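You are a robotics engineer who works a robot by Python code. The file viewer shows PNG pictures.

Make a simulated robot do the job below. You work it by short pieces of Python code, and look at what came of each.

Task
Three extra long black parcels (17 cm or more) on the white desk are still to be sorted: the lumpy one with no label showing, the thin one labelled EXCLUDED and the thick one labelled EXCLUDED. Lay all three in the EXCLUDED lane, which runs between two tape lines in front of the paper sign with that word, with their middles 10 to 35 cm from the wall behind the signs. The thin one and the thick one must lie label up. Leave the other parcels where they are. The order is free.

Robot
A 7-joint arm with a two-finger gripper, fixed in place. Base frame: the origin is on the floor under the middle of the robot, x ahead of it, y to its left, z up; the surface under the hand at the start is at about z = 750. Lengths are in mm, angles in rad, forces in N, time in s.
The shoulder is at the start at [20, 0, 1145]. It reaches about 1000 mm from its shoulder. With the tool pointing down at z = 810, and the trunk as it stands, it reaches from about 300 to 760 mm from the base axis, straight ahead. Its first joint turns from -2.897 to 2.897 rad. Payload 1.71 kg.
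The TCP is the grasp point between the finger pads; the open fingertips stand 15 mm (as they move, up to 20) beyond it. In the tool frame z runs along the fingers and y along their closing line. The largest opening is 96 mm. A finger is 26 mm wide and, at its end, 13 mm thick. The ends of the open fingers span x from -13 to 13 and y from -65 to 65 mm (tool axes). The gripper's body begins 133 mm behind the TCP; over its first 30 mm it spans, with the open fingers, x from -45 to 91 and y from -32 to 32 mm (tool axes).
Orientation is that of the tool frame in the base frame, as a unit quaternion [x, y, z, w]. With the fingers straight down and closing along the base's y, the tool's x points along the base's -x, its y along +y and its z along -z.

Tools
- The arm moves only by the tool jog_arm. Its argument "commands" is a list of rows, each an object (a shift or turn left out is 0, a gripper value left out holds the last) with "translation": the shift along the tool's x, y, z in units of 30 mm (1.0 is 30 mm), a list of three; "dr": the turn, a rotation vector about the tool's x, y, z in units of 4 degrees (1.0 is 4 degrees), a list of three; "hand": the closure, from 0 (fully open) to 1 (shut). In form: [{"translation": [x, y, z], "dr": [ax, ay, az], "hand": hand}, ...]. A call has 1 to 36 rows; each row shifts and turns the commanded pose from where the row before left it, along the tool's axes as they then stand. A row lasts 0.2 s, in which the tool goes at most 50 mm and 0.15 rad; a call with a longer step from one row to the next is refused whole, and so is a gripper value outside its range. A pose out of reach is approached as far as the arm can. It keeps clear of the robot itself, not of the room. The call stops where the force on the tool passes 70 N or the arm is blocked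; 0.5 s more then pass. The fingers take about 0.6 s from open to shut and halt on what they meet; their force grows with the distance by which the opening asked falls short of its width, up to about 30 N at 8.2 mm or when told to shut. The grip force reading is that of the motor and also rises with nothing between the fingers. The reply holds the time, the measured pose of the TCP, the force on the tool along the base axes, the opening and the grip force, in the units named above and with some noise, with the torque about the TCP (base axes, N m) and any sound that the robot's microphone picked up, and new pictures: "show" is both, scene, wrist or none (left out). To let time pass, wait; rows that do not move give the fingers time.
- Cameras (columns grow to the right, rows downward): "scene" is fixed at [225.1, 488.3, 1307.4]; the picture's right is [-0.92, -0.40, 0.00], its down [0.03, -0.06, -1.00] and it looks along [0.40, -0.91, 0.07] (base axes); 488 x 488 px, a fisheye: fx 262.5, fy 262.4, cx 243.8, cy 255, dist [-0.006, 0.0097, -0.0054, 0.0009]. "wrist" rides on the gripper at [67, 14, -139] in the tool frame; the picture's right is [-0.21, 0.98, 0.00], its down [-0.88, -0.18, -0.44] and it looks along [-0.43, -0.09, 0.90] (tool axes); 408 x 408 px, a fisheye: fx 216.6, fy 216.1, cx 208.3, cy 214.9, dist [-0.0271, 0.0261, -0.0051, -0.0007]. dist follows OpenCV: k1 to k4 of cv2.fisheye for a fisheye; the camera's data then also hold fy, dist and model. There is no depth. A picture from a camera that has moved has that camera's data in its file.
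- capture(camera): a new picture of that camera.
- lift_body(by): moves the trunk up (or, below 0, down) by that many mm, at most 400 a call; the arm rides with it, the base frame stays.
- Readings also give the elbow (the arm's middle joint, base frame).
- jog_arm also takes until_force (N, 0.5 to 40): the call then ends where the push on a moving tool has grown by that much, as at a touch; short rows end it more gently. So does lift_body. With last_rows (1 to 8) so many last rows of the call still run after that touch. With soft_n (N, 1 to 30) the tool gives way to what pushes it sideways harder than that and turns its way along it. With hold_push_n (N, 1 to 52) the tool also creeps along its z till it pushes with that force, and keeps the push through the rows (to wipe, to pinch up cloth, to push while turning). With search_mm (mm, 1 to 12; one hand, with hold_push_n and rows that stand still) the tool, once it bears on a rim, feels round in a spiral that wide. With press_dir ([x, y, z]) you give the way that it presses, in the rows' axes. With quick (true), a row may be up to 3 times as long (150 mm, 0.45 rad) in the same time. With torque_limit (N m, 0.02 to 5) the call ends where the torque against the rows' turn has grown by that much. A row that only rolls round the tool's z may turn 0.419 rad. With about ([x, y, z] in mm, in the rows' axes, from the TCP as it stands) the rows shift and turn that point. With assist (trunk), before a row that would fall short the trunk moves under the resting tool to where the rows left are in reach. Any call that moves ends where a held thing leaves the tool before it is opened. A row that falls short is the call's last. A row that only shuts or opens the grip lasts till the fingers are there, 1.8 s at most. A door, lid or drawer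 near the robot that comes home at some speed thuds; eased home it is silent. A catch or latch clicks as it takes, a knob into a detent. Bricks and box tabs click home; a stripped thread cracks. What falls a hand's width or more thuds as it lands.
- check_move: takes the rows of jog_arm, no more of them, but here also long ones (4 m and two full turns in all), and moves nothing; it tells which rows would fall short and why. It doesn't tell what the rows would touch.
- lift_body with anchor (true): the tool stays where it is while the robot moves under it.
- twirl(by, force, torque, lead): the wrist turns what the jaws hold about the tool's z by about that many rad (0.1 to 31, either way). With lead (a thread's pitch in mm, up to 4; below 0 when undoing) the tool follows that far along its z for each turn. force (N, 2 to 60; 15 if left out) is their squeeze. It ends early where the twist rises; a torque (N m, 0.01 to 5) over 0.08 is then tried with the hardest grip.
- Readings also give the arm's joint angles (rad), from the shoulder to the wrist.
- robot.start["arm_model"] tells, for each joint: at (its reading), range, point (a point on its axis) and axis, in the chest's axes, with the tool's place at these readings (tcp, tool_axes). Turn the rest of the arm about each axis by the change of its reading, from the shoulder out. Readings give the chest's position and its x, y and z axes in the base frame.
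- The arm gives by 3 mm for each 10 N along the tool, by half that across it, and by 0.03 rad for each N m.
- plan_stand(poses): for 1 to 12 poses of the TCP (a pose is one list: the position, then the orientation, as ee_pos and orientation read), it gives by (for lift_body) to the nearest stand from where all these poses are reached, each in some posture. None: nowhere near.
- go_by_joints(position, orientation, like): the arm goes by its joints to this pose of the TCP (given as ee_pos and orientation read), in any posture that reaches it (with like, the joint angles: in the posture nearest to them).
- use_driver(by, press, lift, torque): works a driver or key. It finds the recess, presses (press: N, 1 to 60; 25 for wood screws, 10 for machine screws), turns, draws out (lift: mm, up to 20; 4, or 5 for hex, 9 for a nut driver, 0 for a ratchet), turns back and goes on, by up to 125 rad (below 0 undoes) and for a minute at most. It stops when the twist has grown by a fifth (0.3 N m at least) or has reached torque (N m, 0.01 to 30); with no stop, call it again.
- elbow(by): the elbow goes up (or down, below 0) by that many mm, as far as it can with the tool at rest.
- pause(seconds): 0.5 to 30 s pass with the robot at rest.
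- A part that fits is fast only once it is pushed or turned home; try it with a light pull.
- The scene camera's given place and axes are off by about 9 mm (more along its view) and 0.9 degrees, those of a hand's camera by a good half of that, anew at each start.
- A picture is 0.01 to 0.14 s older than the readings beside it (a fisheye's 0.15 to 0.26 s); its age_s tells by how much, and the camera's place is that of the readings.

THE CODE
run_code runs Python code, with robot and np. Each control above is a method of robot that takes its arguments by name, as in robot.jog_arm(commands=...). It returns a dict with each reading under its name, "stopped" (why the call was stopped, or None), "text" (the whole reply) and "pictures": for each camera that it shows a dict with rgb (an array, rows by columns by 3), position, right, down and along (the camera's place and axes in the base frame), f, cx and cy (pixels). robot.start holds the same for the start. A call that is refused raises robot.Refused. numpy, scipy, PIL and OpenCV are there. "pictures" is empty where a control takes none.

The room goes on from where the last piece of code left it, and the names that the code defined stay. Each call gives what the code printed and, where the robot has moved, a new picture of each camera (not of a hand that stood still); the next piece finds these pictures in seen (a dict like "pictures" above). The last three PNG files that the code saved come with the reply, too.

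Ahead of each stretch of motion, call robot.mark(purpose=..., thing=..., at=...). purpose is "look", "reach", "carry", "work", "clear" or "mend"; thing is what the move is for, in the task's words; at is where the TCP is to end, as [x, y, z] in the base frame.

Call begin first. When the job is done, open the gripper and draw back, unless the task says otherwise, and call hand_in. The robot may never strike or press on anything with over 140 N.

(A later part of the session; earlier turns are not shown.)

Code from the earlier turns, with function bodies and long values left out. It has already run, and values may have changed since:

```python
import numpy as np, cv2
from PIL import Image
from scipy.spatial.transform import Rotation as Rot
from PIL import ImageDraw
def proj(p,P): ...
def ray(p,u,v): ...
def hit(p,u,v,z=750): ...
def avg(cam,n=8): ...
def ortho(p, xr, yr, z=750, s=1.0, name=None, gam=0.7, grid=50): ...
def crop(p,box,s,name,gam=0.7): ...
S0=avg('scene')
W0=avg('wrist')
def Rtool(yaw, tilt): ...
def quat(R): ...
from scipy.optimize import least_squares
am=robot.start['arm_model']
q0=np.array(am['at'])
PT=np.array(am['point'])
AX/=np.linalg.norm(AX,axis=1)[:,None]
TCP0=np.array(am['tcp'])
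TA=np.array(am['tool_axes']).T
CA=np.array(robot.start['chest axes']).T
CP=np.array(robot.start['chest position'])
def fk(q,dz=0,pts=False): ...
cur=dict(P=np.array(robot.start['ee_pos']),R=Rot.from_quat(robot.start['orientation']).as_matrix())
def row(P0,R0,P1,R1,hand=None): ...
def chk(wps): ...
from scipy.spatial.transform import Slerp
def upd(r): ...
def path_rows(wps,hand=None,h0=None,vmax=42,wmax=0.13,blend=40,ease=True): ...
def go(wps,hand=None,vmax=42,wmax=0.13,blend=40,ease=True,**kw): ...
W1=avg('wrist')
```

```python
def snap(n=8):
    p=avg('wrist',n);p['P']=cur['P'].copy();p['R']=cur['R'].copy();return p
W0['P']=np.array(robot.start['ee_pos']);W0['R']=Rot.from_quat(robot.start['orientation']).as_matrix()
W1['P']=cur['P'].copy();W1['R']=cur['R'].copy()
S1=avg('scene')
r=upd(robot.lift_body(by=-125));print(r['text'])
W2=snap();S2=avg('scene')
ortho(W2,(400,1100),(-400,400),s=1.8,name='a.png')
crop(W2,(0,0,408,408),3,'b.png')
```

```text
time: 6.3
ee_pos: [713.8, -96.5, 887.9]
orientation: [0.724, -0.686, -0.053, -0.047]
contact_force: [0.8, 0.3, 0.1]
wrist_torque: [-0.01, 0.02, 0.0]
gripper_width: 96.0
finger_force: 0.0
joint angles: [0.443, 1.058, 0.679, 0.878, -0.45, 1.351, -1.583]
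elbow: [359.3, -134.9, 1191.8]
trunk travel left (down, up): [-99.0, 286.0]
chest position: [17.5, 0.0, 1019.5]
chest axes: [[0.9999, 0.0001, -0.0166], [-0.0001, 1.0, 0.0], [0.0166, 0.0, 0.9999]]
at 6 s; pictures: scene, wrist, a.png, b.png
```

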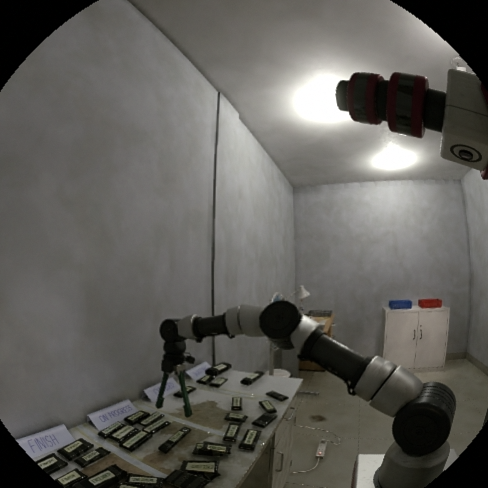

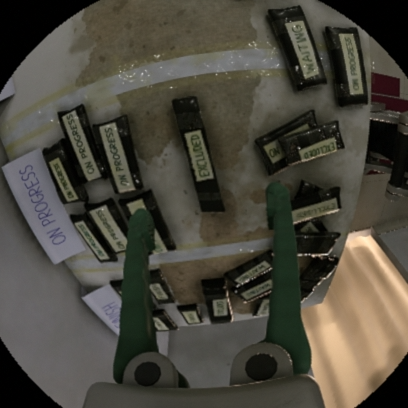

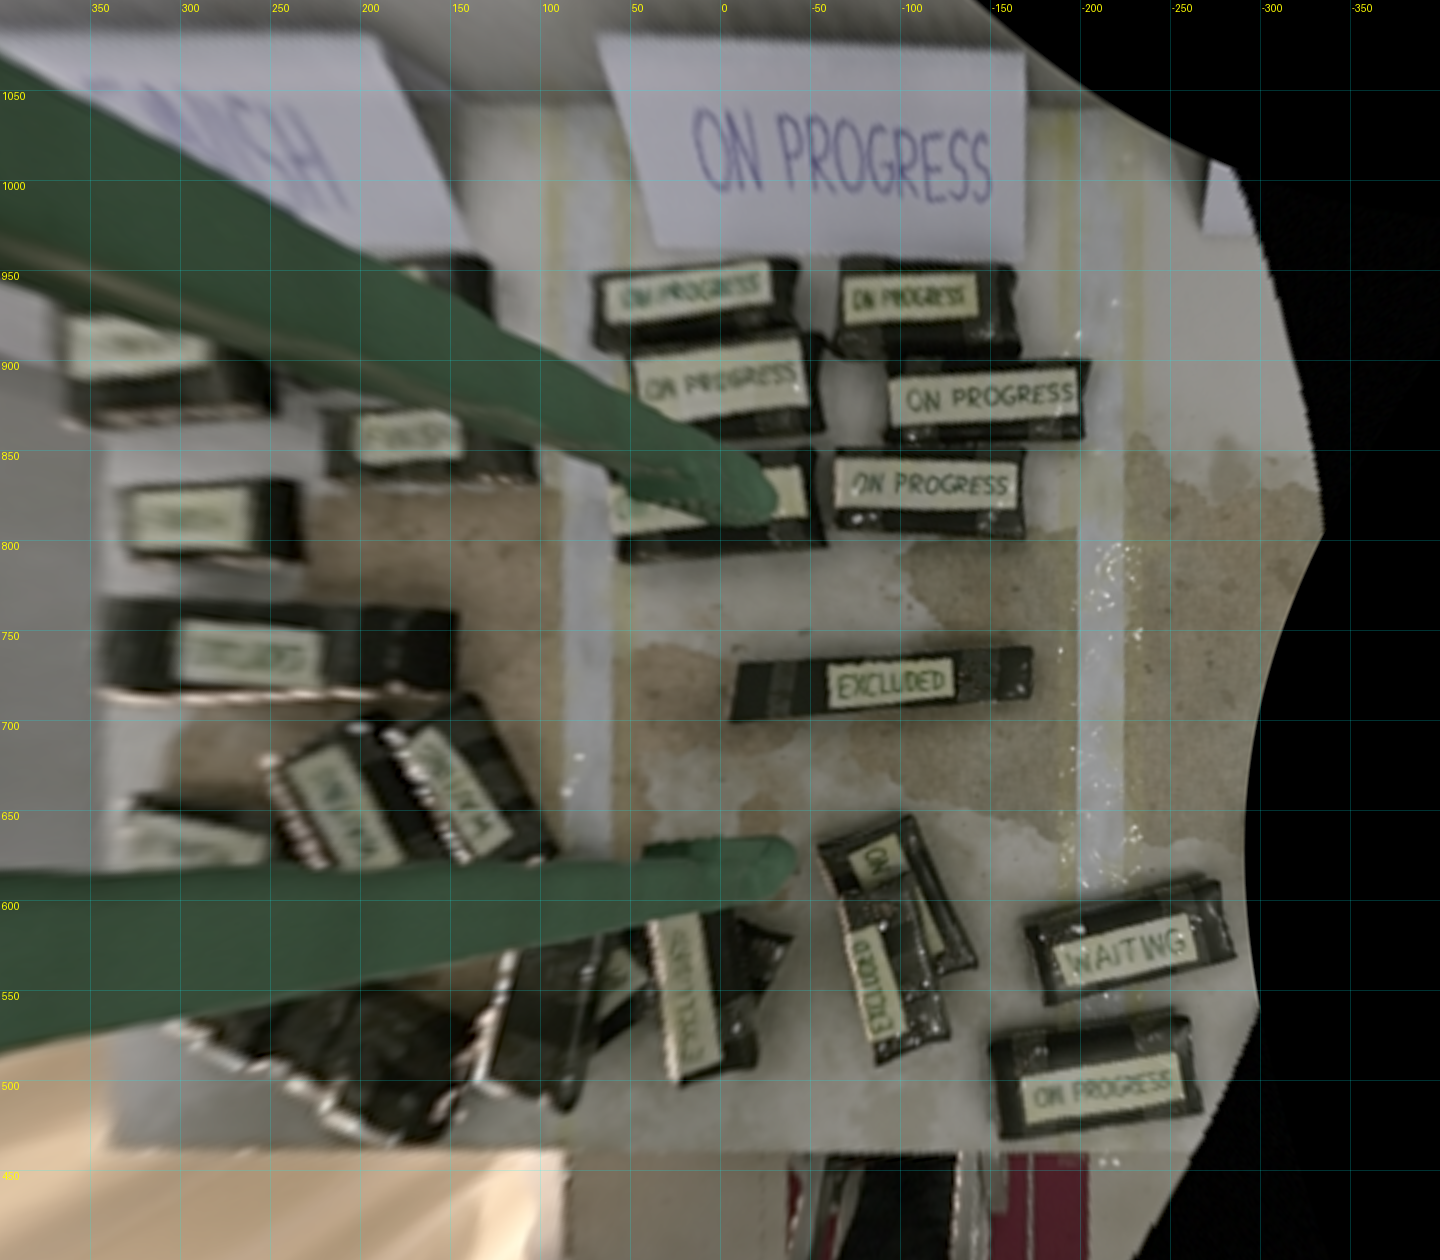

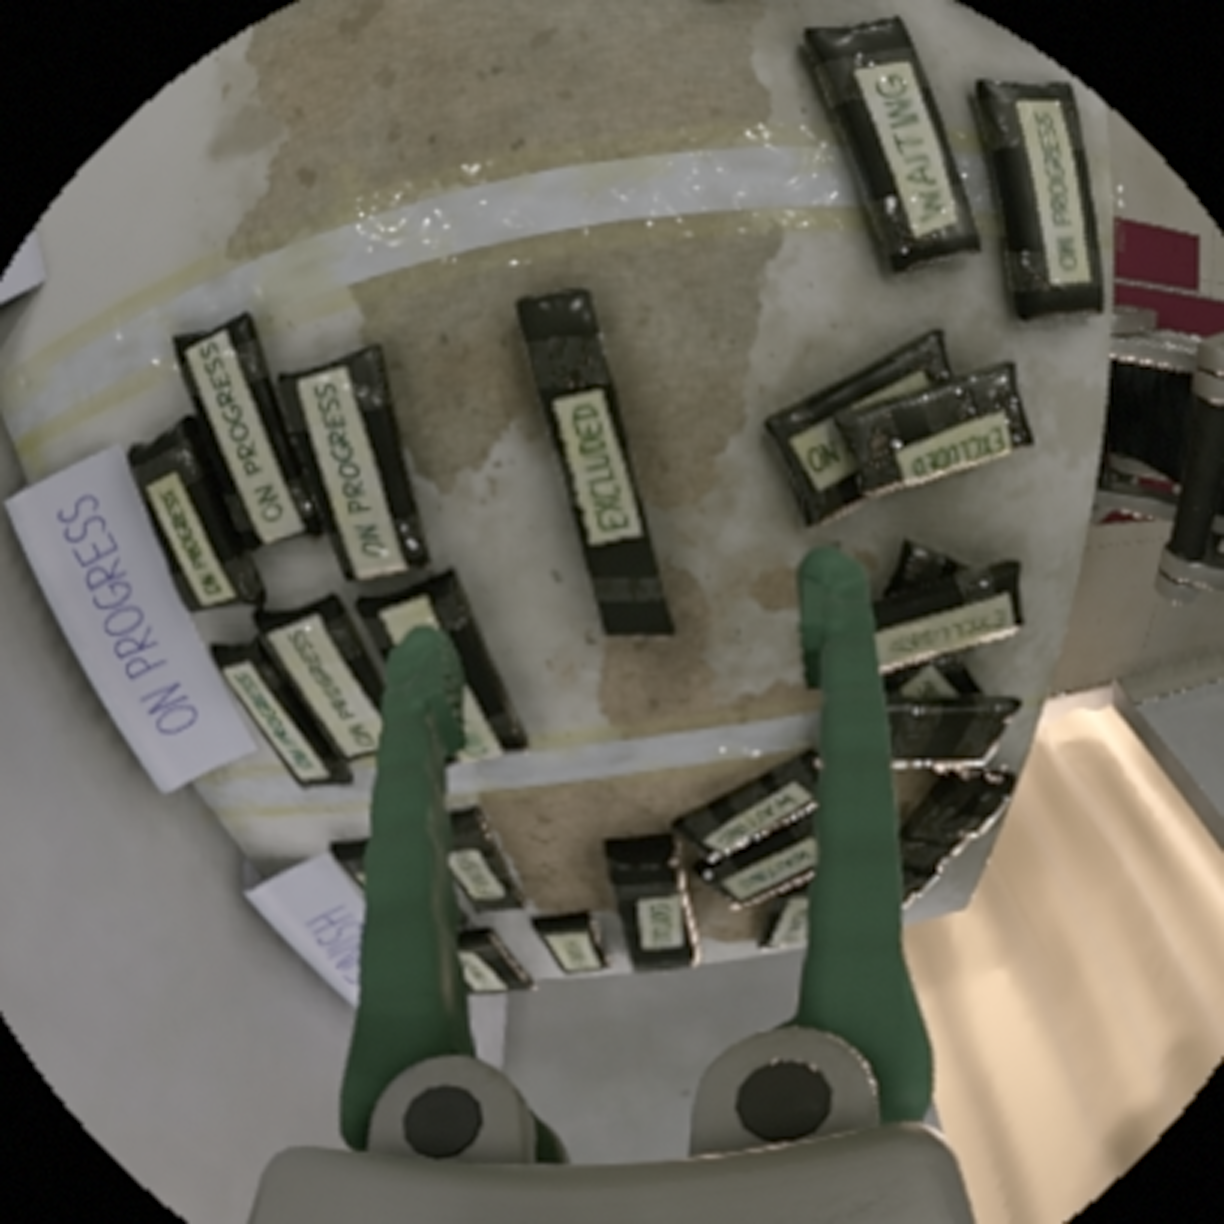

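```python
def corr(p,x):
    q=dict(p);M=np.array([p['right'],p['down'],p['along']]).T
    M2=M@Rot.from_rotvec(x[3:6]).as_matrix()
    q['position']=p['position']+M@x[:3];q['right'],q['down'],q['along']=M2.T
    return q
def validmask(p):
    im=p['rgb'].astype(np.float32);h=im.shape[0]
    g=(im[...,1]>im[...,0]*1.3+2)&(im[...,1]>im[...,2]*1.15)
    g=cv2.morphologyEx(g.astype(np.uint8),cv2.MORPH_OPEN,np.ones((3,3)))
    v,u=np.mgrid[:h,:h];bad=(cv2.dilate(g,np.ones((7,7)))>0)|(np.hypot(u-p['cx'],v-p['cy'])>p['f']*1.08)
    if h==408: bad|=(v>338)&(u>80)&(u<330)
    return (~bad).astype(np.float32)
def patch(p,c,half,st=1.0):
    if 'mask' not in p:p['mask']=validmask(p);p['gray']=(p['rgb'].astype(np.float32).mean(2)/255)**0.7
    a=np.arange(-half,half+1)*st;Y,X=np.meshgrid(a+c[1],a+c[0])
    uv=proj(p,np.stack([X,Y,np.full_like(X,c[2])],-1)).astype(np.float32)
    return cv2.remap(p['gray'],uv[...,0],uv[...,1],cv2.INTER_CUBIC),cv2.remap(p['mask'],uv[...,0],uv[...,1],cv2.INTER_NEAREST)
def match(pa,pb,c,half=20,srch=22):
    A,ma=patch(pa,c,half);B,mb=patch(pb,c,half+srch)
    if ma.min()<1 or A.std()<0.015:return None
    m=cv2.matchTemplate(B,A,cv2.TM_CCOEFF_NORMED);i,j=np.unravel_index(m.argmax(),m.shape)
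    if m[i,j]<0.85 or min(i,j)<2 or max(i,j)>2*srch-2 or mb[i:i+2*half+1,j:j+2*half+1].min()<1:return None
    H=np.array([[m[i+1,j]+m[i-1,j]-2*m[i,j],(m[i+1,j+1]+m[i-1,j-1]-m[i+1,j-1]-m[i-1,j+1])/4],[0,m[i,j+1]+m[i,j-1]-2*m[i,j]]]);H[1,0]=H[0,1]
    if np.linalg.eigvalsh(H).max()>-0.004:return None
    d=-np.linalg.solve(H,[(m[i+1,j]-m[i-1,j])/2,(m[i,j+1]-m[i,j-1])/2])
    return proj(pb,np.array(c)+[i-srch+d[0],j-srch+d[1],0])
def tri(ps,uvs):
    A=np.zeros((3,3));b=np.zeros(3)
    for p,uv in zip(ps,uvs):
        d=ray(p,*uv);d=d/np.linalg.norm(d);M=(np.eye(3)-np.outer(d,d))*(d[2]/(p['position'][2]-750))**2;A+=M;b+=M@p['position']
    return np.linalg.solve(A,b)
def tracks(views,refs,srch=22,step=24):
    T=[]
    for x in range(480,980,step):
        for y in range(-600,340,step):
            c=np.array([x,y,756.])
            for a in refs:
                ob=[(a,proj(views[a],c))]
                for b in range(len(views)):
                    if b!=a:
                        uv=match(views[a],views[b],c,srch=srch)
                        if uv is not None:ob.append((b,uv))
                if len(ob)>=3:T.append(ob);break
    return T
def ba(views,T,x0=None):
    def cv(x):return [corr(p,x[:6] if p['rgb'].shape[0]==408 else x[6:12]) for p in views]
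    sig=np.array([3,3,4,.005,.005,.005,5,5,9,.01,.01,.01])
    def f(x):
        V=cv(x);o=[]
        for ob in T:
            P=tri([V[i] for i,_ in ob],[uv for _,uv in ob])
            o+= [(proj(V[i],P)-uv)/0.4 for i,uv in ob]
        return np.concatenate(o+[x/sig])
    s=least_squares(f,np.zeros(12) if x0 is None else x0,loss='soft_l1',x_scale=sig,max_nfev=15)
    V=cv(s.x);pts=np.array([tri([V[i] for i,_ in ob],[uv for _,uv in ob]) for ob in T])
    print(np.round(s.x,4),'med px',np.median(abs(s.fun))*0.4)
    return s.x,V,pts
views=[W0,W1,W2,S0]
T=tracks(views,[1,0]);print(len(T))
X,V,pts=ba(views,T)
I=ortho(V[1],(430,1000),(-400,360),s=2,z=750);D=ImageDraw.Draw(I)
for P in pts:D.text(((360-P[1])*2-8,(1000-P[0])*2-5),'%d'%round(P[2]),fill=(255,60,60))
I.save('a.png')
```

```text
141
[ 5.2945e+00 -2.3224e+00 -4.0018e+00  8.9000e-03 -3.8000e-03  6.9000e-03
 -2.8860e-01  1.5112e+00 -5.8561e+00  3.1000e-03  7.1000e-03 -9.6000e-03] med px 0.1488313440915192
at 6 s; pictures: a.png
```

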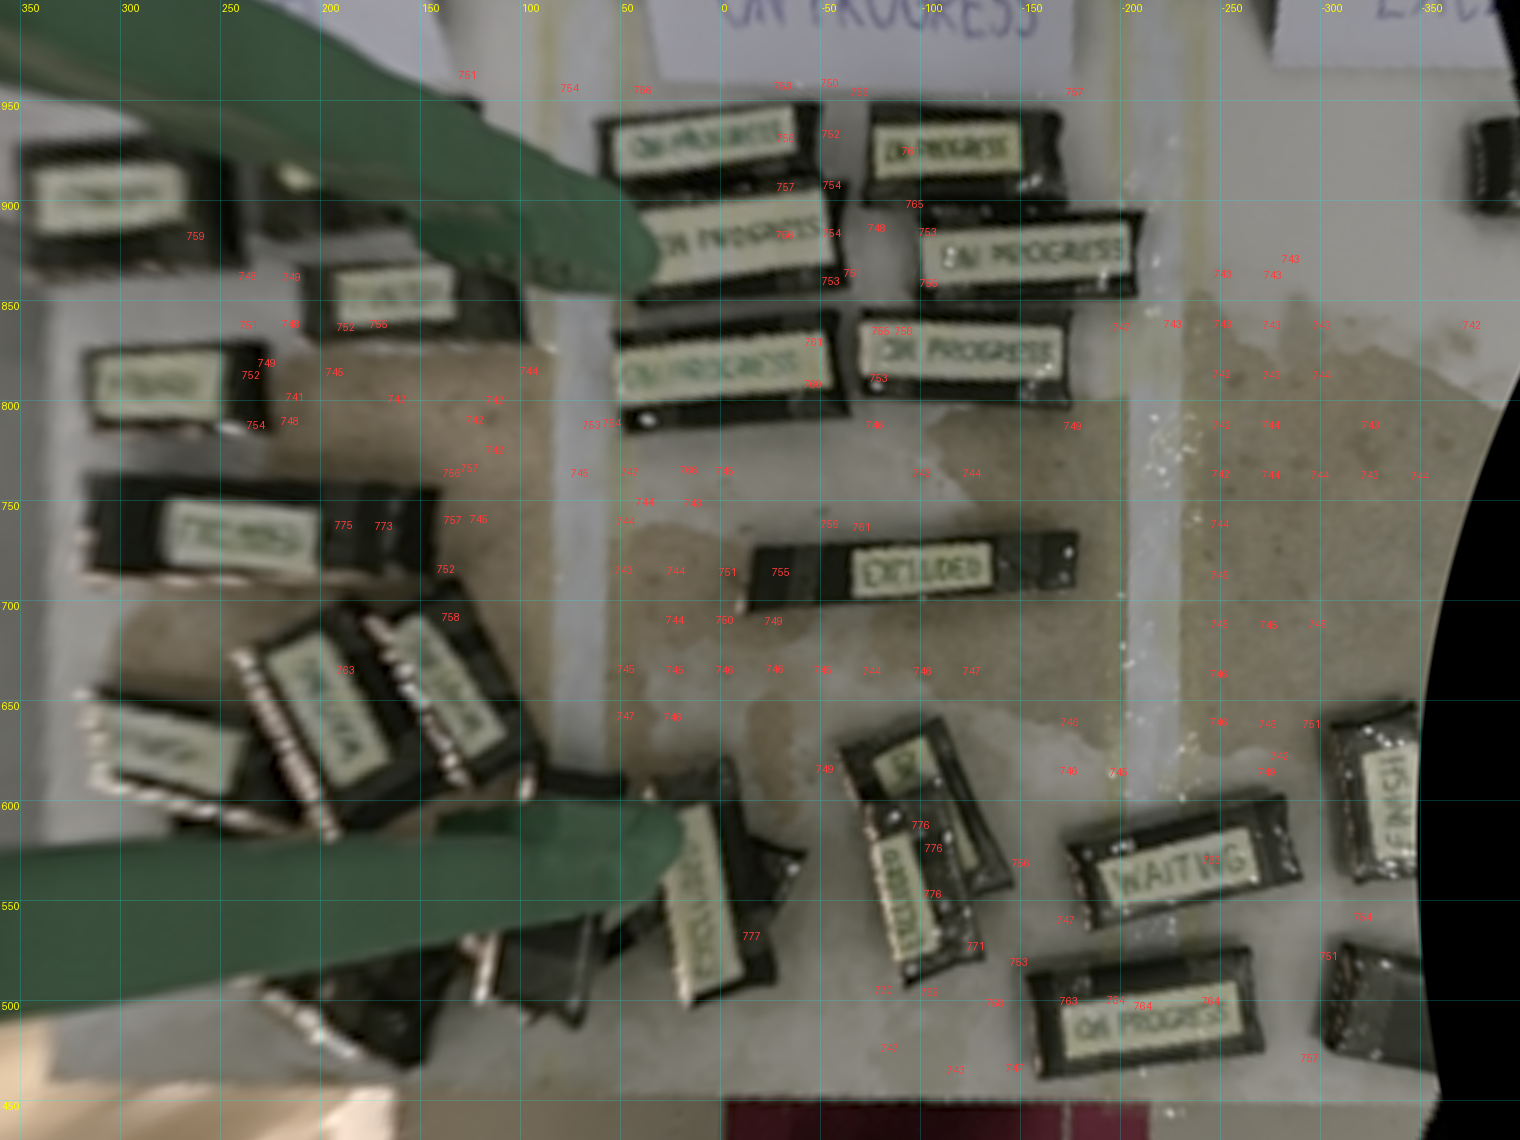

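```python
def draw_fingers(p,P,R,D,s,col,off=(0,0),w=48):
    for sg in(1,-1):
        for z in(15,-15):
            c=[P+R@[x,sg*y,z] for x,y in[(-13,w),(13,w),(13,w+17),(-13,w+17),(-13,w)]]
            uv=(proj(p,c)+0.5-off)*s;D.line([tuple(a) for a in uv],fill=col)
crop(W2,(110,160,310,290),7,'a.png',0.6);I=Image.open('a.png');D=ImageDraw.Draw(I)
draw_fingers(W2,W2['P'],W2['R'],D,7,(255,0,0),(110,160));draw_fingers(V[2],W2['P'],W2['R'],D,7,(0,255,255),(110,160));I.save('a.png')
crop(S2,(140,350,220,430),12,'b.png',0.6);I=Image.open('b.png');D=ImageDraw.Draw(I)
draw_fingers(S2,W2['P'],W2['R'],D,12,(255,0,0),(140,350));draw_fingers(corr(S2,X[6:]),W2['P'],W2['R'],D,12,(0,255,255),(140,350));I.save('b.png')
ims=[ortho(v,(660,780),(-220,30),z=760,s=3,grid=20) for v in V]
I=Image.new('RGB',(1500,720))
for i,m in enumerate(ims):I.paste(m,(750*(i%2),360*(i//2)))
I.save('c.png')
```

```text
at 6 s; pictures: a.png, b.png, c.png
```

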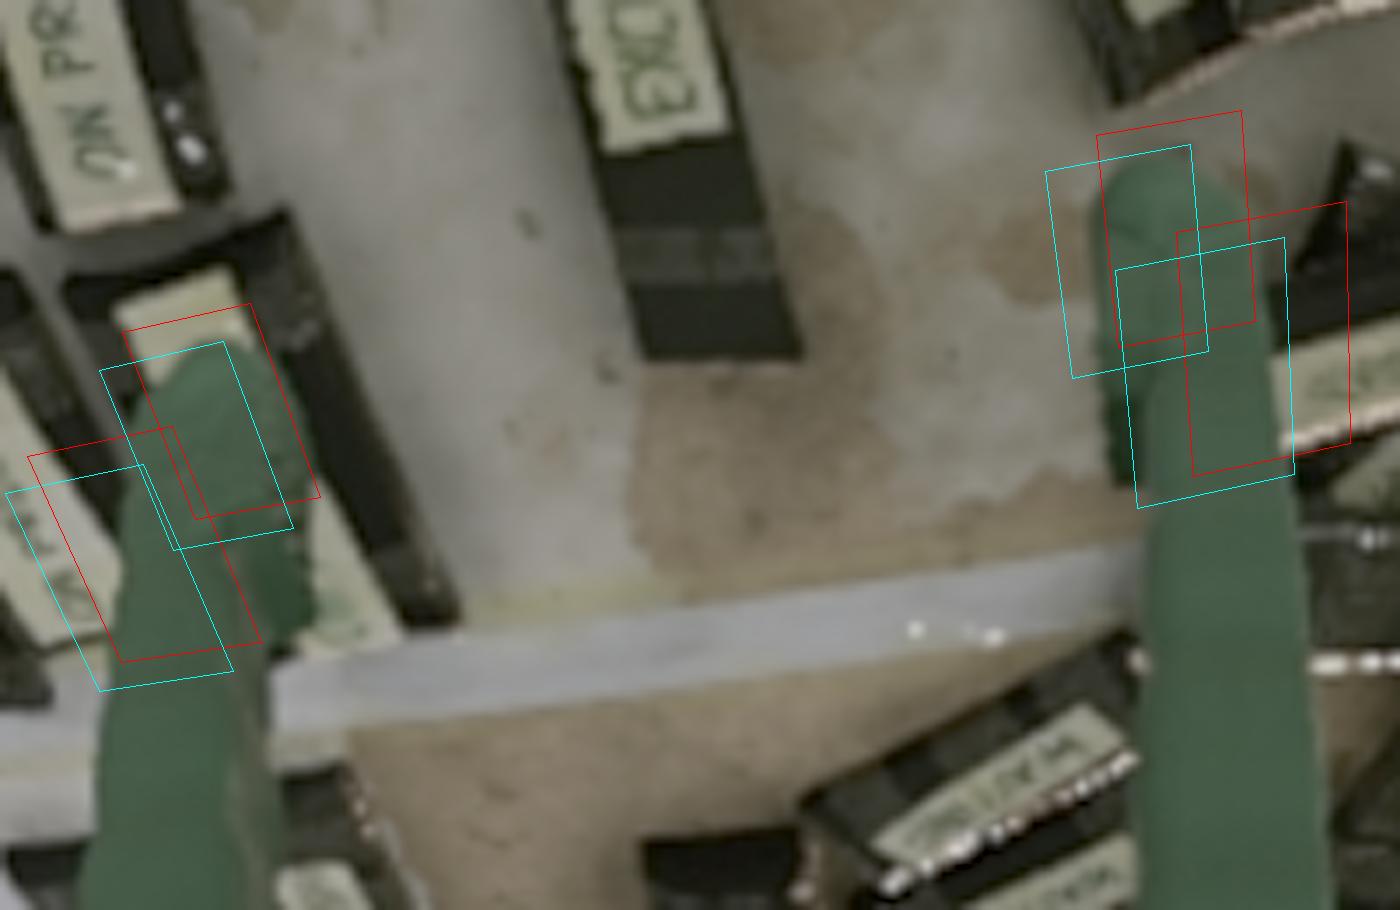

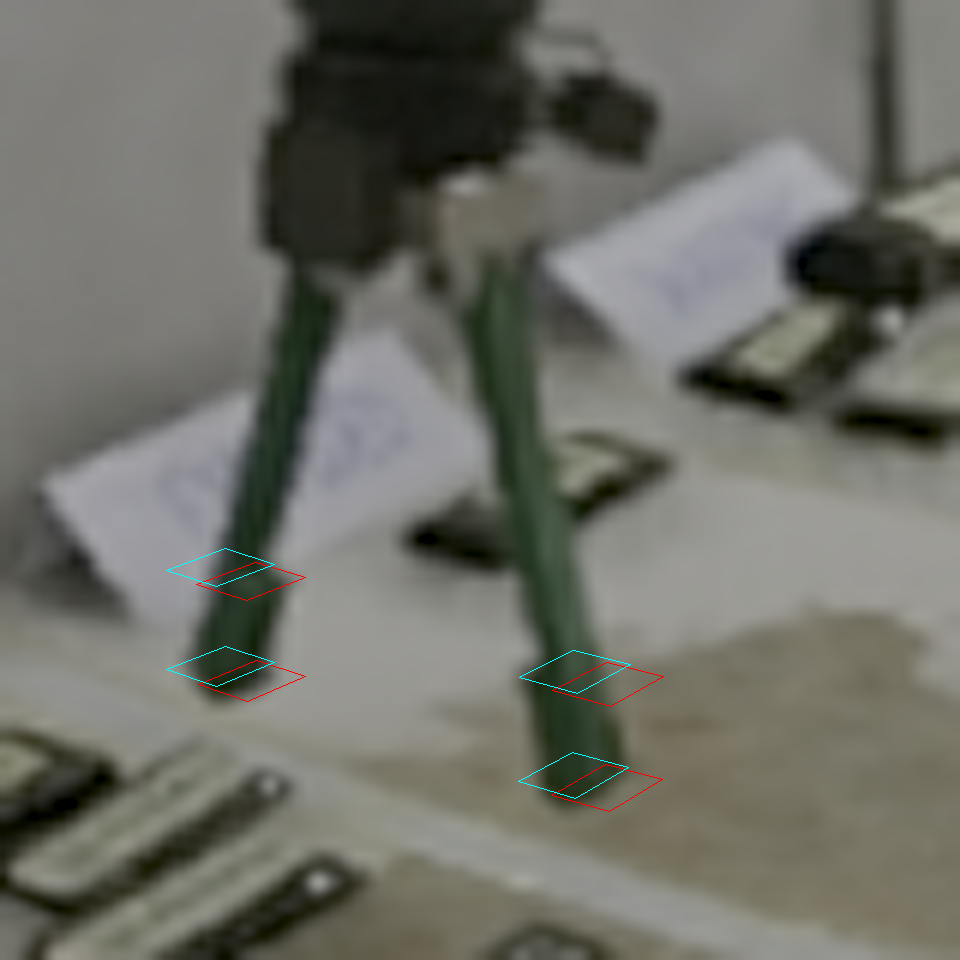

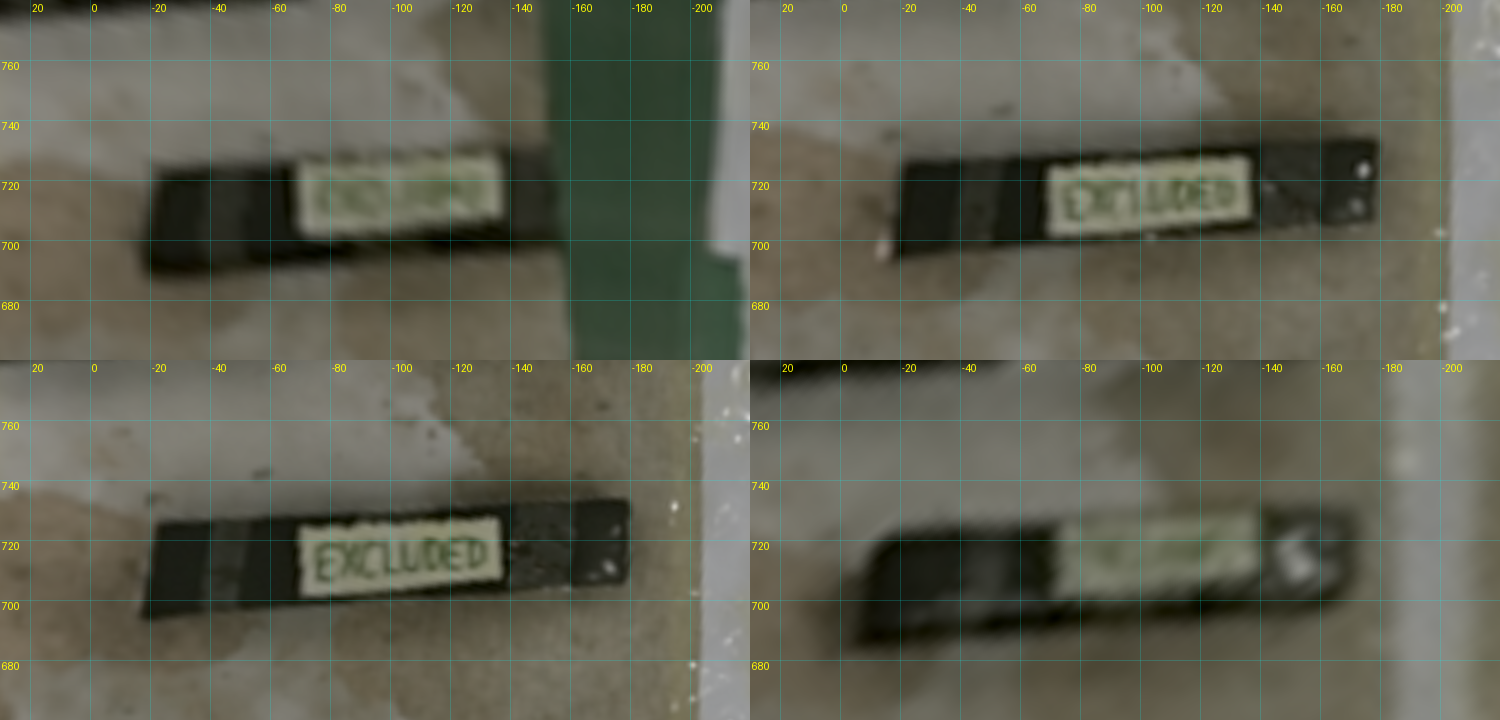

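```python
tipL=np.array([222,342])/7+[110,160]-0.5;tipR=np.array([1165,155])/7+[110,160]-0.5
padL=np.array([315,610])/7+[110,160]-0.5;padR=np.array([1112,475])/7+[110,160]-0.5
def intool(p,uv,z,P,R):
    o=R.T@(p['position']-P);d=R.T@ray(p,*uv);return o+d*(z-o[2])/d[2]
def ba2(views,T,deskidx,x0=None,zd=(750,5)):
    def cv(x):return [corr(p,x[:6] if p['rgb'].shape[0]==408 else x[6:12]) for p in views]
    sig=np.array([3,3,4,.005,.005,.005,5,5,9,.01,.01,.01,zd[1]])
    def rob(r):return r/np.sqrt(np.sqrt(1+r*r))
    def f(x):
        V=cv(x);o=[]
        for k,ob in enumerate(T):
            P=tri([V[i] for i,_ in ob],[uv for _,uv in ob])
            o+= [0.4*rob((proj(V[i],P)-uv)/0.4) for i,uv in ob]
            if k in deskidx:o.append(0.4*rob(np.array([P[2]-zd[0]-x[12]])/1.0))
        w=corr(W2,x[:6]);s=corr(S2,x[6:12])
        a=intool(w,tipL,12,W2['P'],W2['R']);b=intool(w,tipR,12,W2['P'],W2['R'])
        c=intool(w,padL,-12,W2['P'],W2['R']);d=intool(w,padR,-12,W2['P'],W2['R'])
        o.append(np.array([(a[1]+b[1])/2/0.6,(c[1]+d[1])/2/0.6,(a[0]-b[0])/1.0,((a[0]+b[0])/2-9)/2.5]))
        o.append((proj(s,W2['P']+W2['R']@[0,-57,16])-(np.array([218,696])/12+[140,350]-0.5))/0.6)
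        o.append((proj(s,W2['P']+W2['R']@[0,57,16])-(np.array([572,800])/12+[140,350]-0.5))/0.6)
        return np.concatenate(o+[x/sig])
    s=least_squares(f,np.zeros(13) if x0 is None else x0,x_scale=sig,max_nfev=12)
    V=cv(s.x);pts=np.array([tri([V[i] for i,_ in ob],[uv for _,uv in ob]) for ob in T])
    np.set_printoptions(suppress=True);print(np.round(s.x,4),np.round(s.fun[-21:],1),np.median(abs(s.fun)))
    return s.x,V,pts
dk={k for k,P in enumerate(pts) if P[2]<747.2 and (P[1]<-225 or (640<P[0]<670 and P[1]<60) or P[2]<745.2 or P[0]<490)}
X,V,pts2=ba2(views,T,dk)
print(len(dk),pts2[list(dk),2].mean(),pts2[list(dk),2].std())
def locate(V,c,ref,half=14,srch=10):
    c=np.array(c,float);ob=[(ref,proj(V[ref],c))]
    for b in range(len(V)):
        if b!=ref:
            uv=match(V[ref],V[b],c,half=half,srch=srch)
            if uv is not None:ob.append((b,uv))
    return (np.round(tri([V[i] for i,_ in ob],[uv for _,uv in ob]),1),[i for i,_ in ob]) if len(ob)>1 else None
for c in[(714,-72,764),(716,-130,764),(735,195,780),(735,240,780)]:print(locate(V,c,2,half=18))
ims=[ortho(v,(660,780),(-220,30),z=763,s=3,grid=20) for v in V]
I=Image.new('RGB',(1500,720))
for i,m in enumerate(ims):I.paste(m,(750*(i%2),360*(i//2)))
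I.save('c.png')
ortho(V[0],(560,1080),(-620,-160),z=748,s=2.2,name='a.png')
```

```text
[  0.1474   1.4596 -12.1512   0.0043   0.0023   0.0037   5.2105  -2.5991
  -8.9719   0.0056   0.0069   0.0022  -0.6655] [ 3.6 -1.3  0.2  0.7  1.2 -0.5  1.2 -0.2  0.   0.5 -3.   0.9  0.5  0.7
  1.  -0.5 -1.   0.6  0.7  0.2 -0.1] 0.19165524326591132
60 749.5821196213525 1.4447368699098604
(array([714.1, -70.6, 760.7]), [2, 1])
(array([ 716.3, -128.1,  755.6]), [2, 1])
(array([734.7, 191.1, 782.5]), [2, 0, 1])
(array([734.4, 232.2, 784.5]), [2, 1])
at 6 s; pictures: c.png, a.png
```

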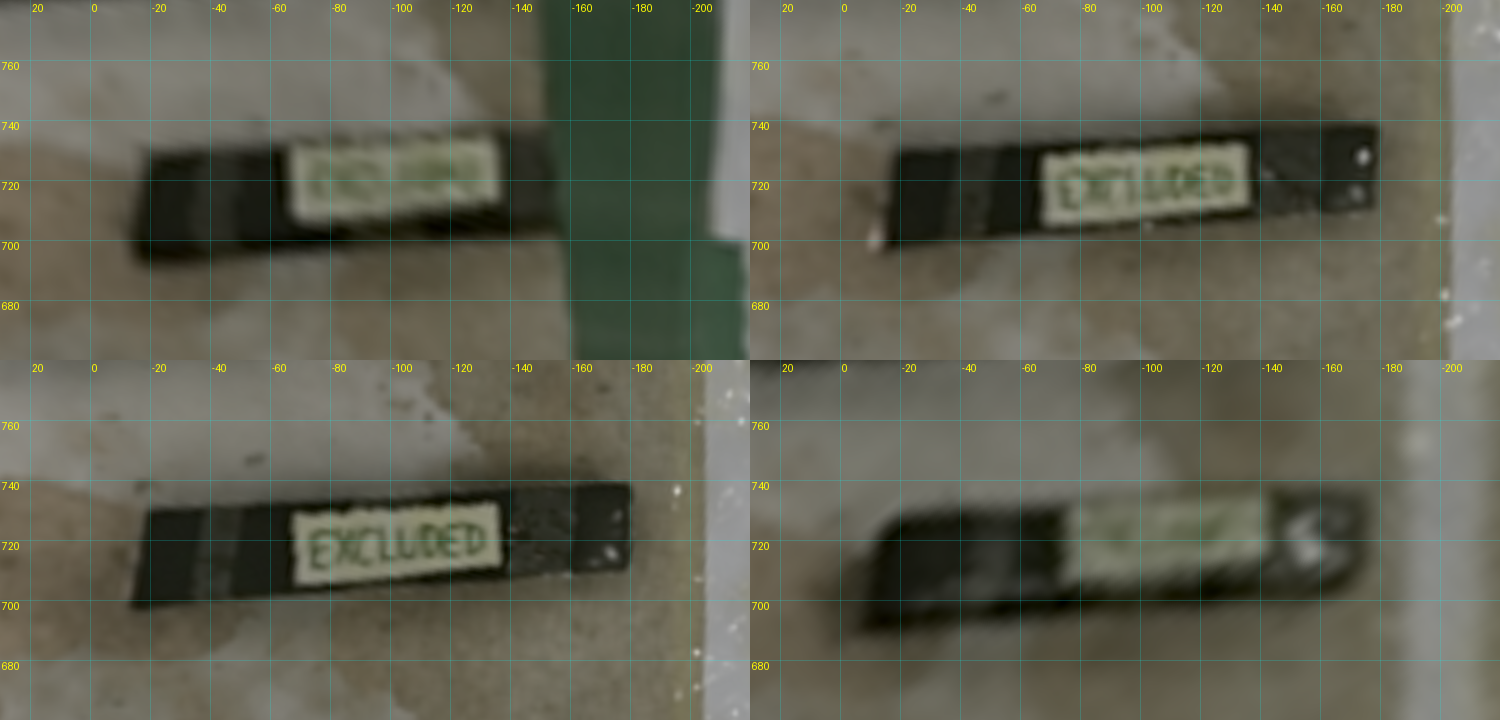

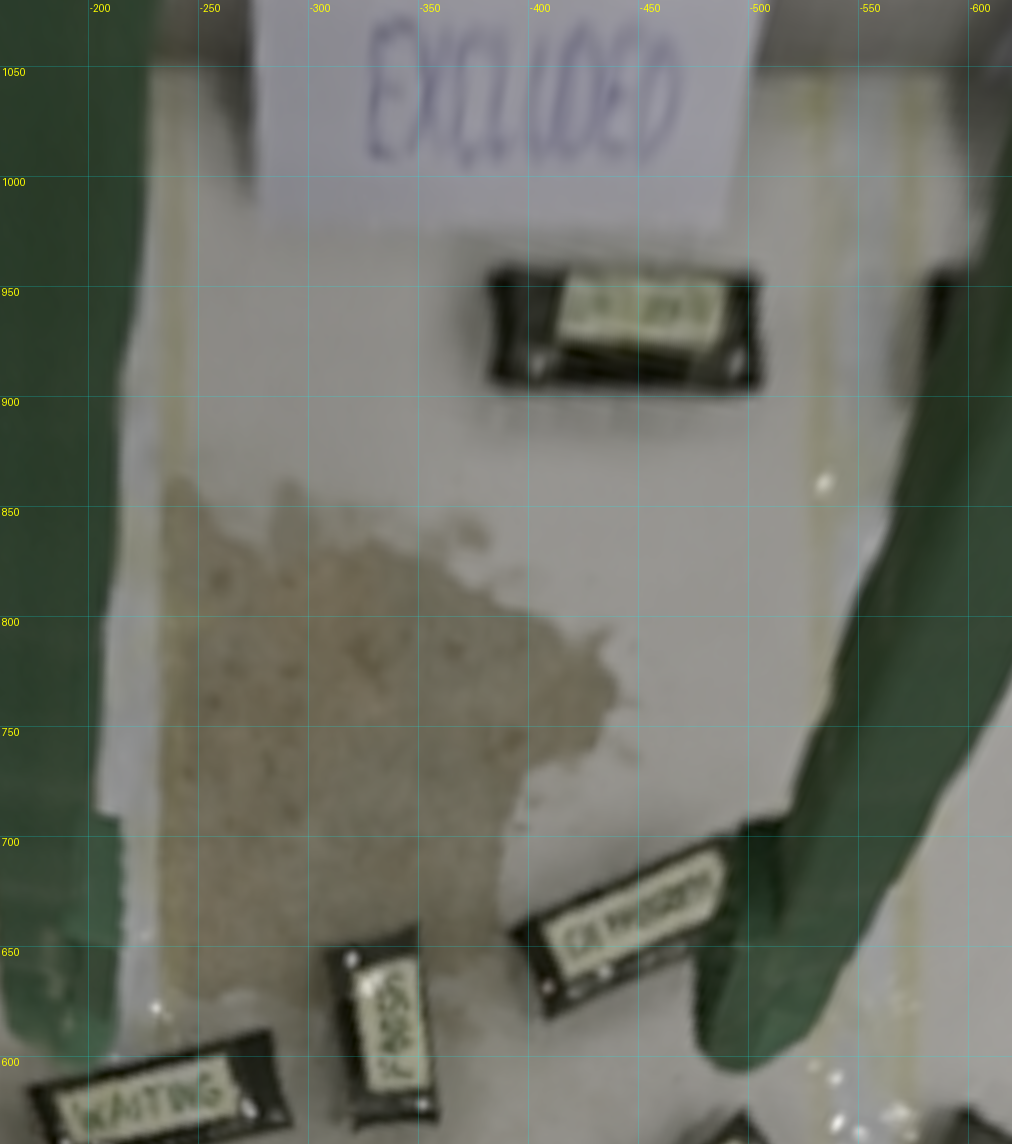

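```python
Rg=Rtool(93.8,8)
robot.mark(purpose='reach',thing='thin parcel labelled EXCLUDED',at=[718,-98,770])
r=go([((718,-98,779),Rg)],hand=0.40,vmax=32)
W3=snap()
crop(W3,(0,0,408,408),3,'b.png')
ortho(corr(W3,X[:6]),(640,800),(-220,30),z=762,s=4,grid=20,name='a.png')
```

```text
6 rows
 time: 8.0
ee_pos: [717.6, -97.0, 777.3]
orientation: [0.727, -0.683, -0.05, -0.045]
contact_force: [0.9, -0.4, 0.5]
wrist_torque: [0.0, -0.05, -0.01]
gripper_width: 57.8
finger_force: 0.0
joint angles: [0.435, 1.187, 0.63, 0.93, -0.485, 1.168, -1.59]
elbow: [377.3, -139.3, 1144.8]
joints allow a turn about the tool's z of: [5.061, -1.571]
trunk travel left (down, up): [-99.0, 286.0]
chest position: [17.6, 0.1, 1019.7]
chest axes: [[0.9999, 0.0001, -0.0167], [-0.0001, 1.0, 0.0], [0.0167, 0.0, 0.9999]]
at 8 s; pictures: scene, wrist, b.png, a.png
```

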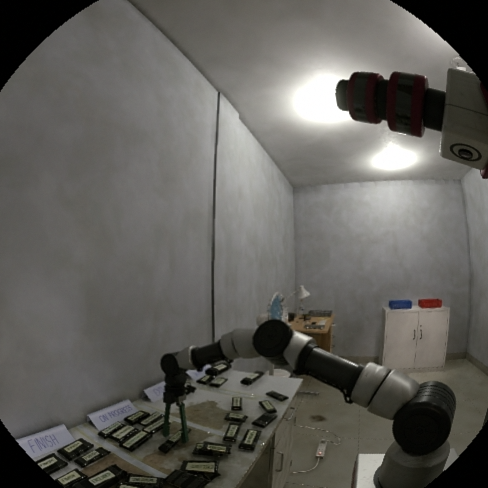

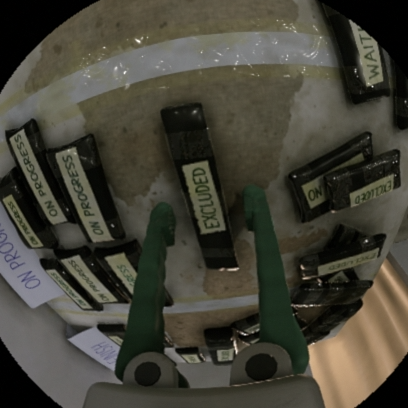

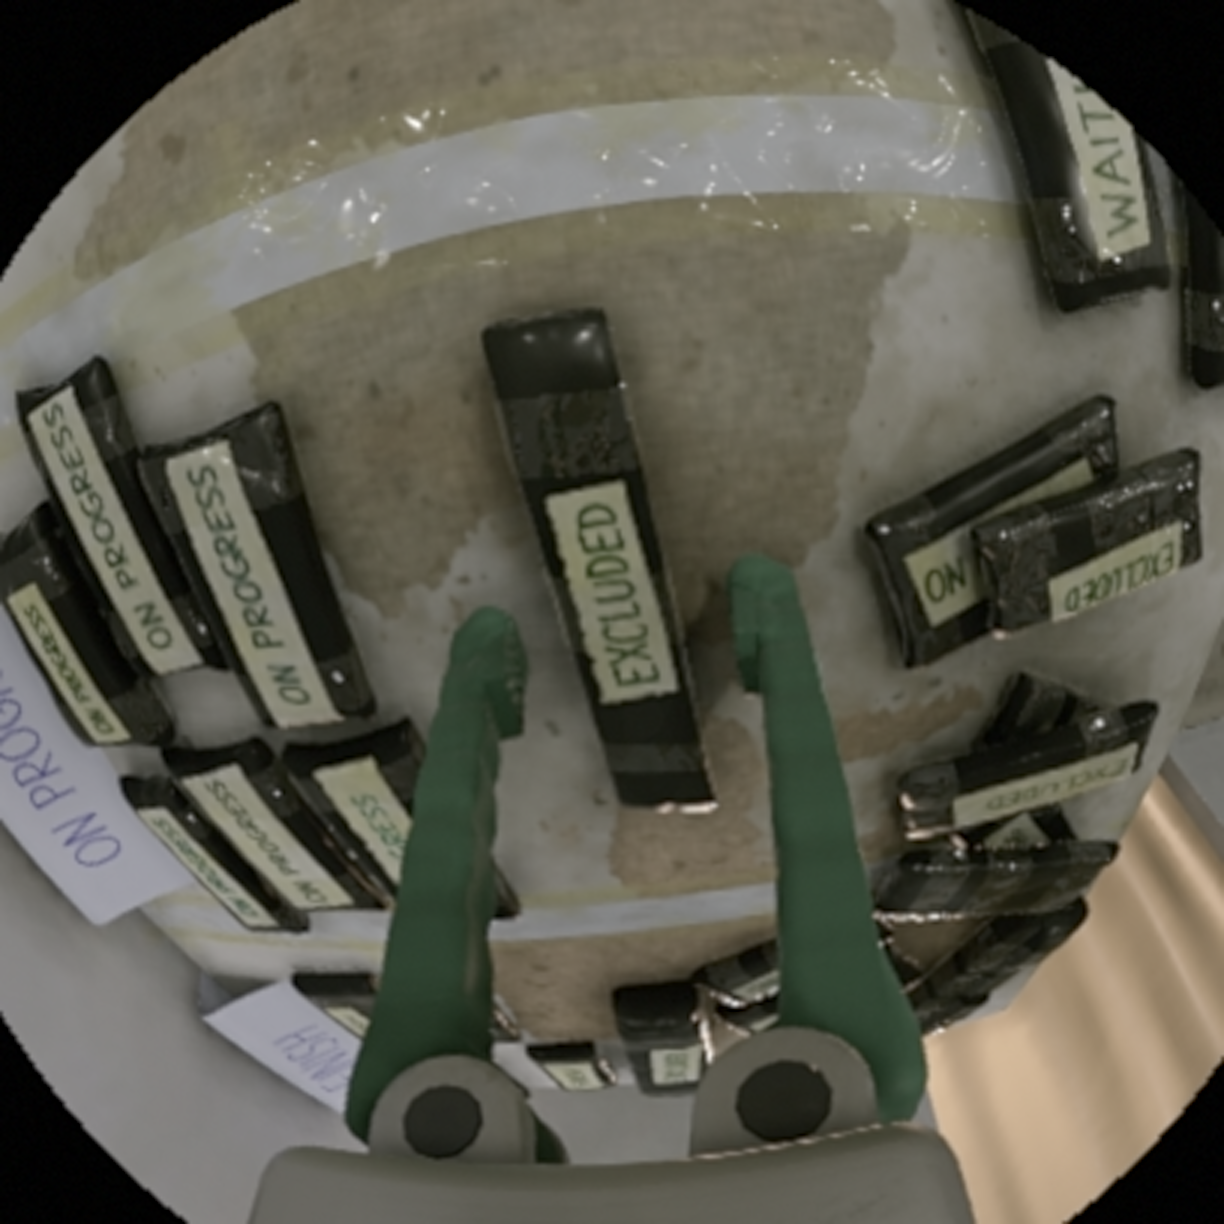

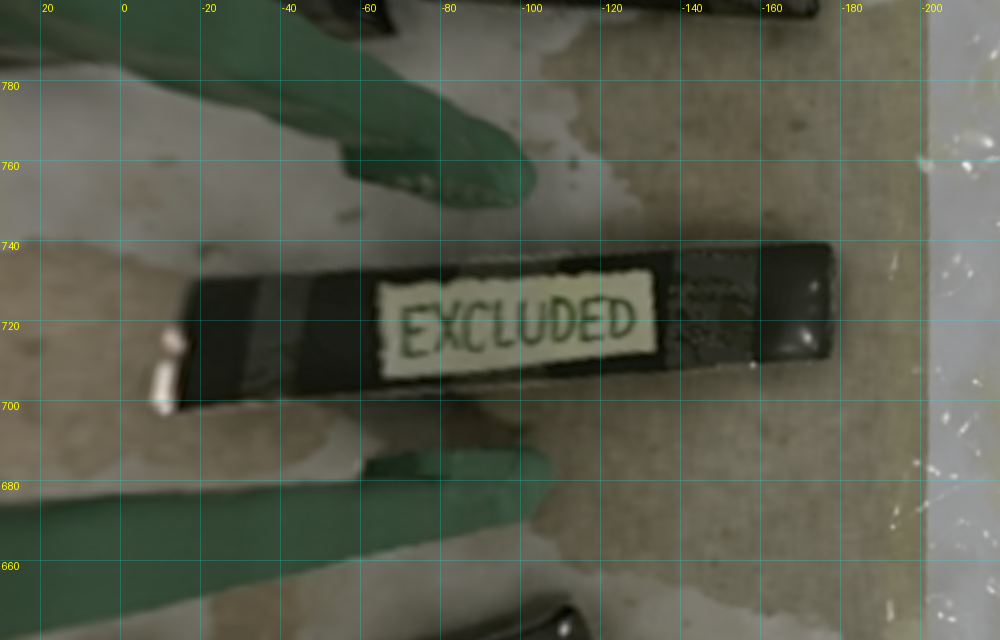

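```python
def lin(d,n,hand=None):
    t=(cur['R'].T@np.array(d,float)/n/30).tolist()
    return [dict(translation=t) if hand is None else dict(translation=t,hand=hand) for _ in range(n)]
r=upd(robot.jog_arm(commands=lin([2,0,-4],2)+lin([0,0,-12],8)+lin([0,0,2.5],1),until_force=3,last_rows=1));print(r['text'])
```

```text
time: 10.3
ee_pos: [721.4, -97.8, 771.9]
orientation: [0.727, -0.683, -0.05, -0.045]
contact_force: [-0.1, 0.0, -0.2]
wrist_torque: [0.0, 0.01, -0.02]
gripper_width: 57.8
finger_force: 0.1
joint angles: [0.429, 1.203, 0.625, 0.913, -0.485, 1.168, -1.595]
elbow: [380.8, -140.6, 1139.7]
joints allow a turn about the tool's z of: [5.061, -1.571]
a touch in row 7; it went on from row 11
trunk travel left (down, up): [-100.0, 286.0]
chest position: [17.6, 0.1, 1019.6]
chest axes: [[0.9999, 0.0001, -0.0167], [-0.0001, 1.0, 0.0], [0.0167, 0.0, 0.9999]]
at 10 s; pictures: scene, wrist
```

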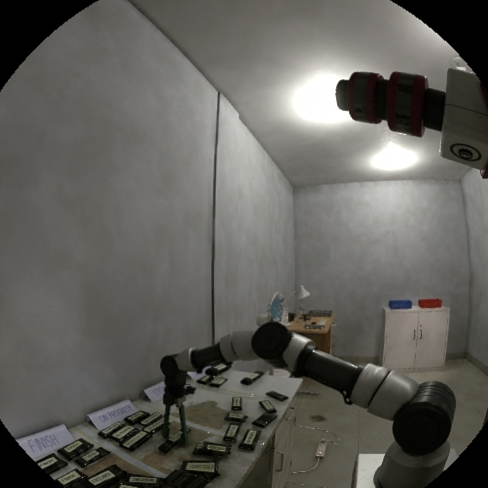

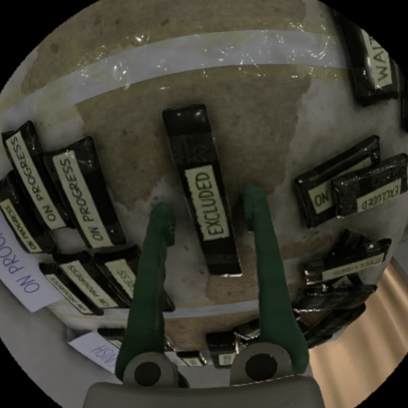

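```python
r=upd(robot.jog_arm(commands=[dict(hand=0.85)]));print(r['text'])
print(chk([((722,-110,850),Rtool(85,8)),((745,-268,850),Rtool(0,8)),((745,-268,770),Rtool(0,8))]))
```

```text
time: 11.3
ee_pos: [720.7, -98.1, 771.2]
orientation: [0.726, -0.684, -0.052, -0.047]
contact_force: [0.0, 0.5, 0.3]
mean force: [0.05, 0.02, 0.16]
wrist_torque: [-0.01, -0.01, -0.01]
gripper_width: 32.3
finger_force: 30.0
joint angles: [0.429, 1.203, 0.627, 0.909, -0.483, 1.173, -1.597]
elbow: [380.7, -137.3, 1134.8]
joints allow a turn about the tool's z of: [5.061, -1.571]
trunk travel left (down, up): [-100.0, 286.0]
chest position: [17.6, 0.1, 1019.6]
chest axes: [[0.9999, 0.0001, -0.0168], [-0.0001, 1.0, 0.0], [0.0168, 0.0, 0.9999]]
every row is in reach
at 11 s; pictures: scene, wrist
```

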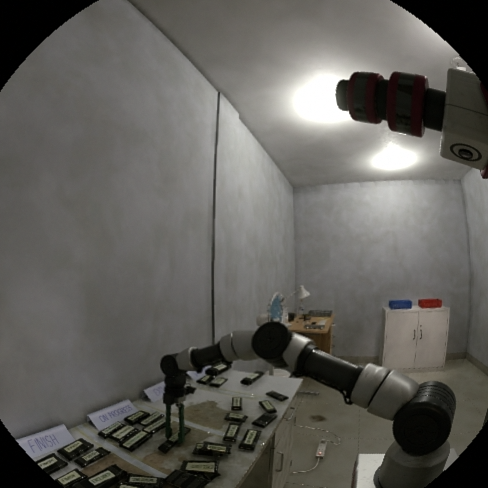

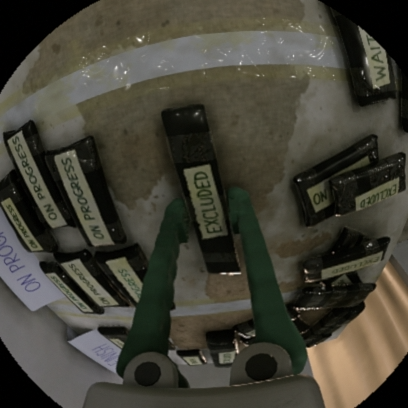

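```python
Rgr=cur['R'].copy();Pgr=cur['P'].copy()
def Rz(a):return Rot.from_euler('z',a,degrees=True).as_matrix()
robot.mark(purpose='carry',thing='thin parcel labelled EXCLUDED',at=[745,-270,771])
Rp=Rz(-93.5)@Rgr
r=go([((720,-100,835),Rgr),((740,-268,835),Rp),((745,-270,782),Rp)],vmax=36,wmax=0.13,blend=35)
W4=snap()
ortho(corr(W4,X[:6]),(560,1080),(-620,-120),z=752,s=2.2,name='a.png')
```

```text
18 rows
 time: 14.8
ee_pos: [738.4, -258.3, 833.3]
orientation: [-0.044, 0.997, 0.004, 0.069]
contact_force: [0.1, -0.9, -0.8]
wrist_torque: [-0.01, 0.03, -0.03]
gripper_width: 14.0
finger_force: 0.1
joint angles: [0.48, 1.15, 0.325, 0.716, -0.248, 1.164, -0.367]
elbow: [364.7, -165.3, 1151.3]
joints allow a turn about the tool's z of: [3.491, -2.793]
trunk travel left (down, up): [-100.0, 286.0]
chest position: [17.4, 0.1, 1019.7]
chest axes: [[0.9999, 0.0001, -0.0166], [-0.0001, 1.0, -0.0001], [0.0166, 0.0001, 0.9999]]
heard: thud
stopped in row 16: the held thing left the tool; the commanded pose is now the measured one
at 15 s; pictures: scene, wrist, a.png
```

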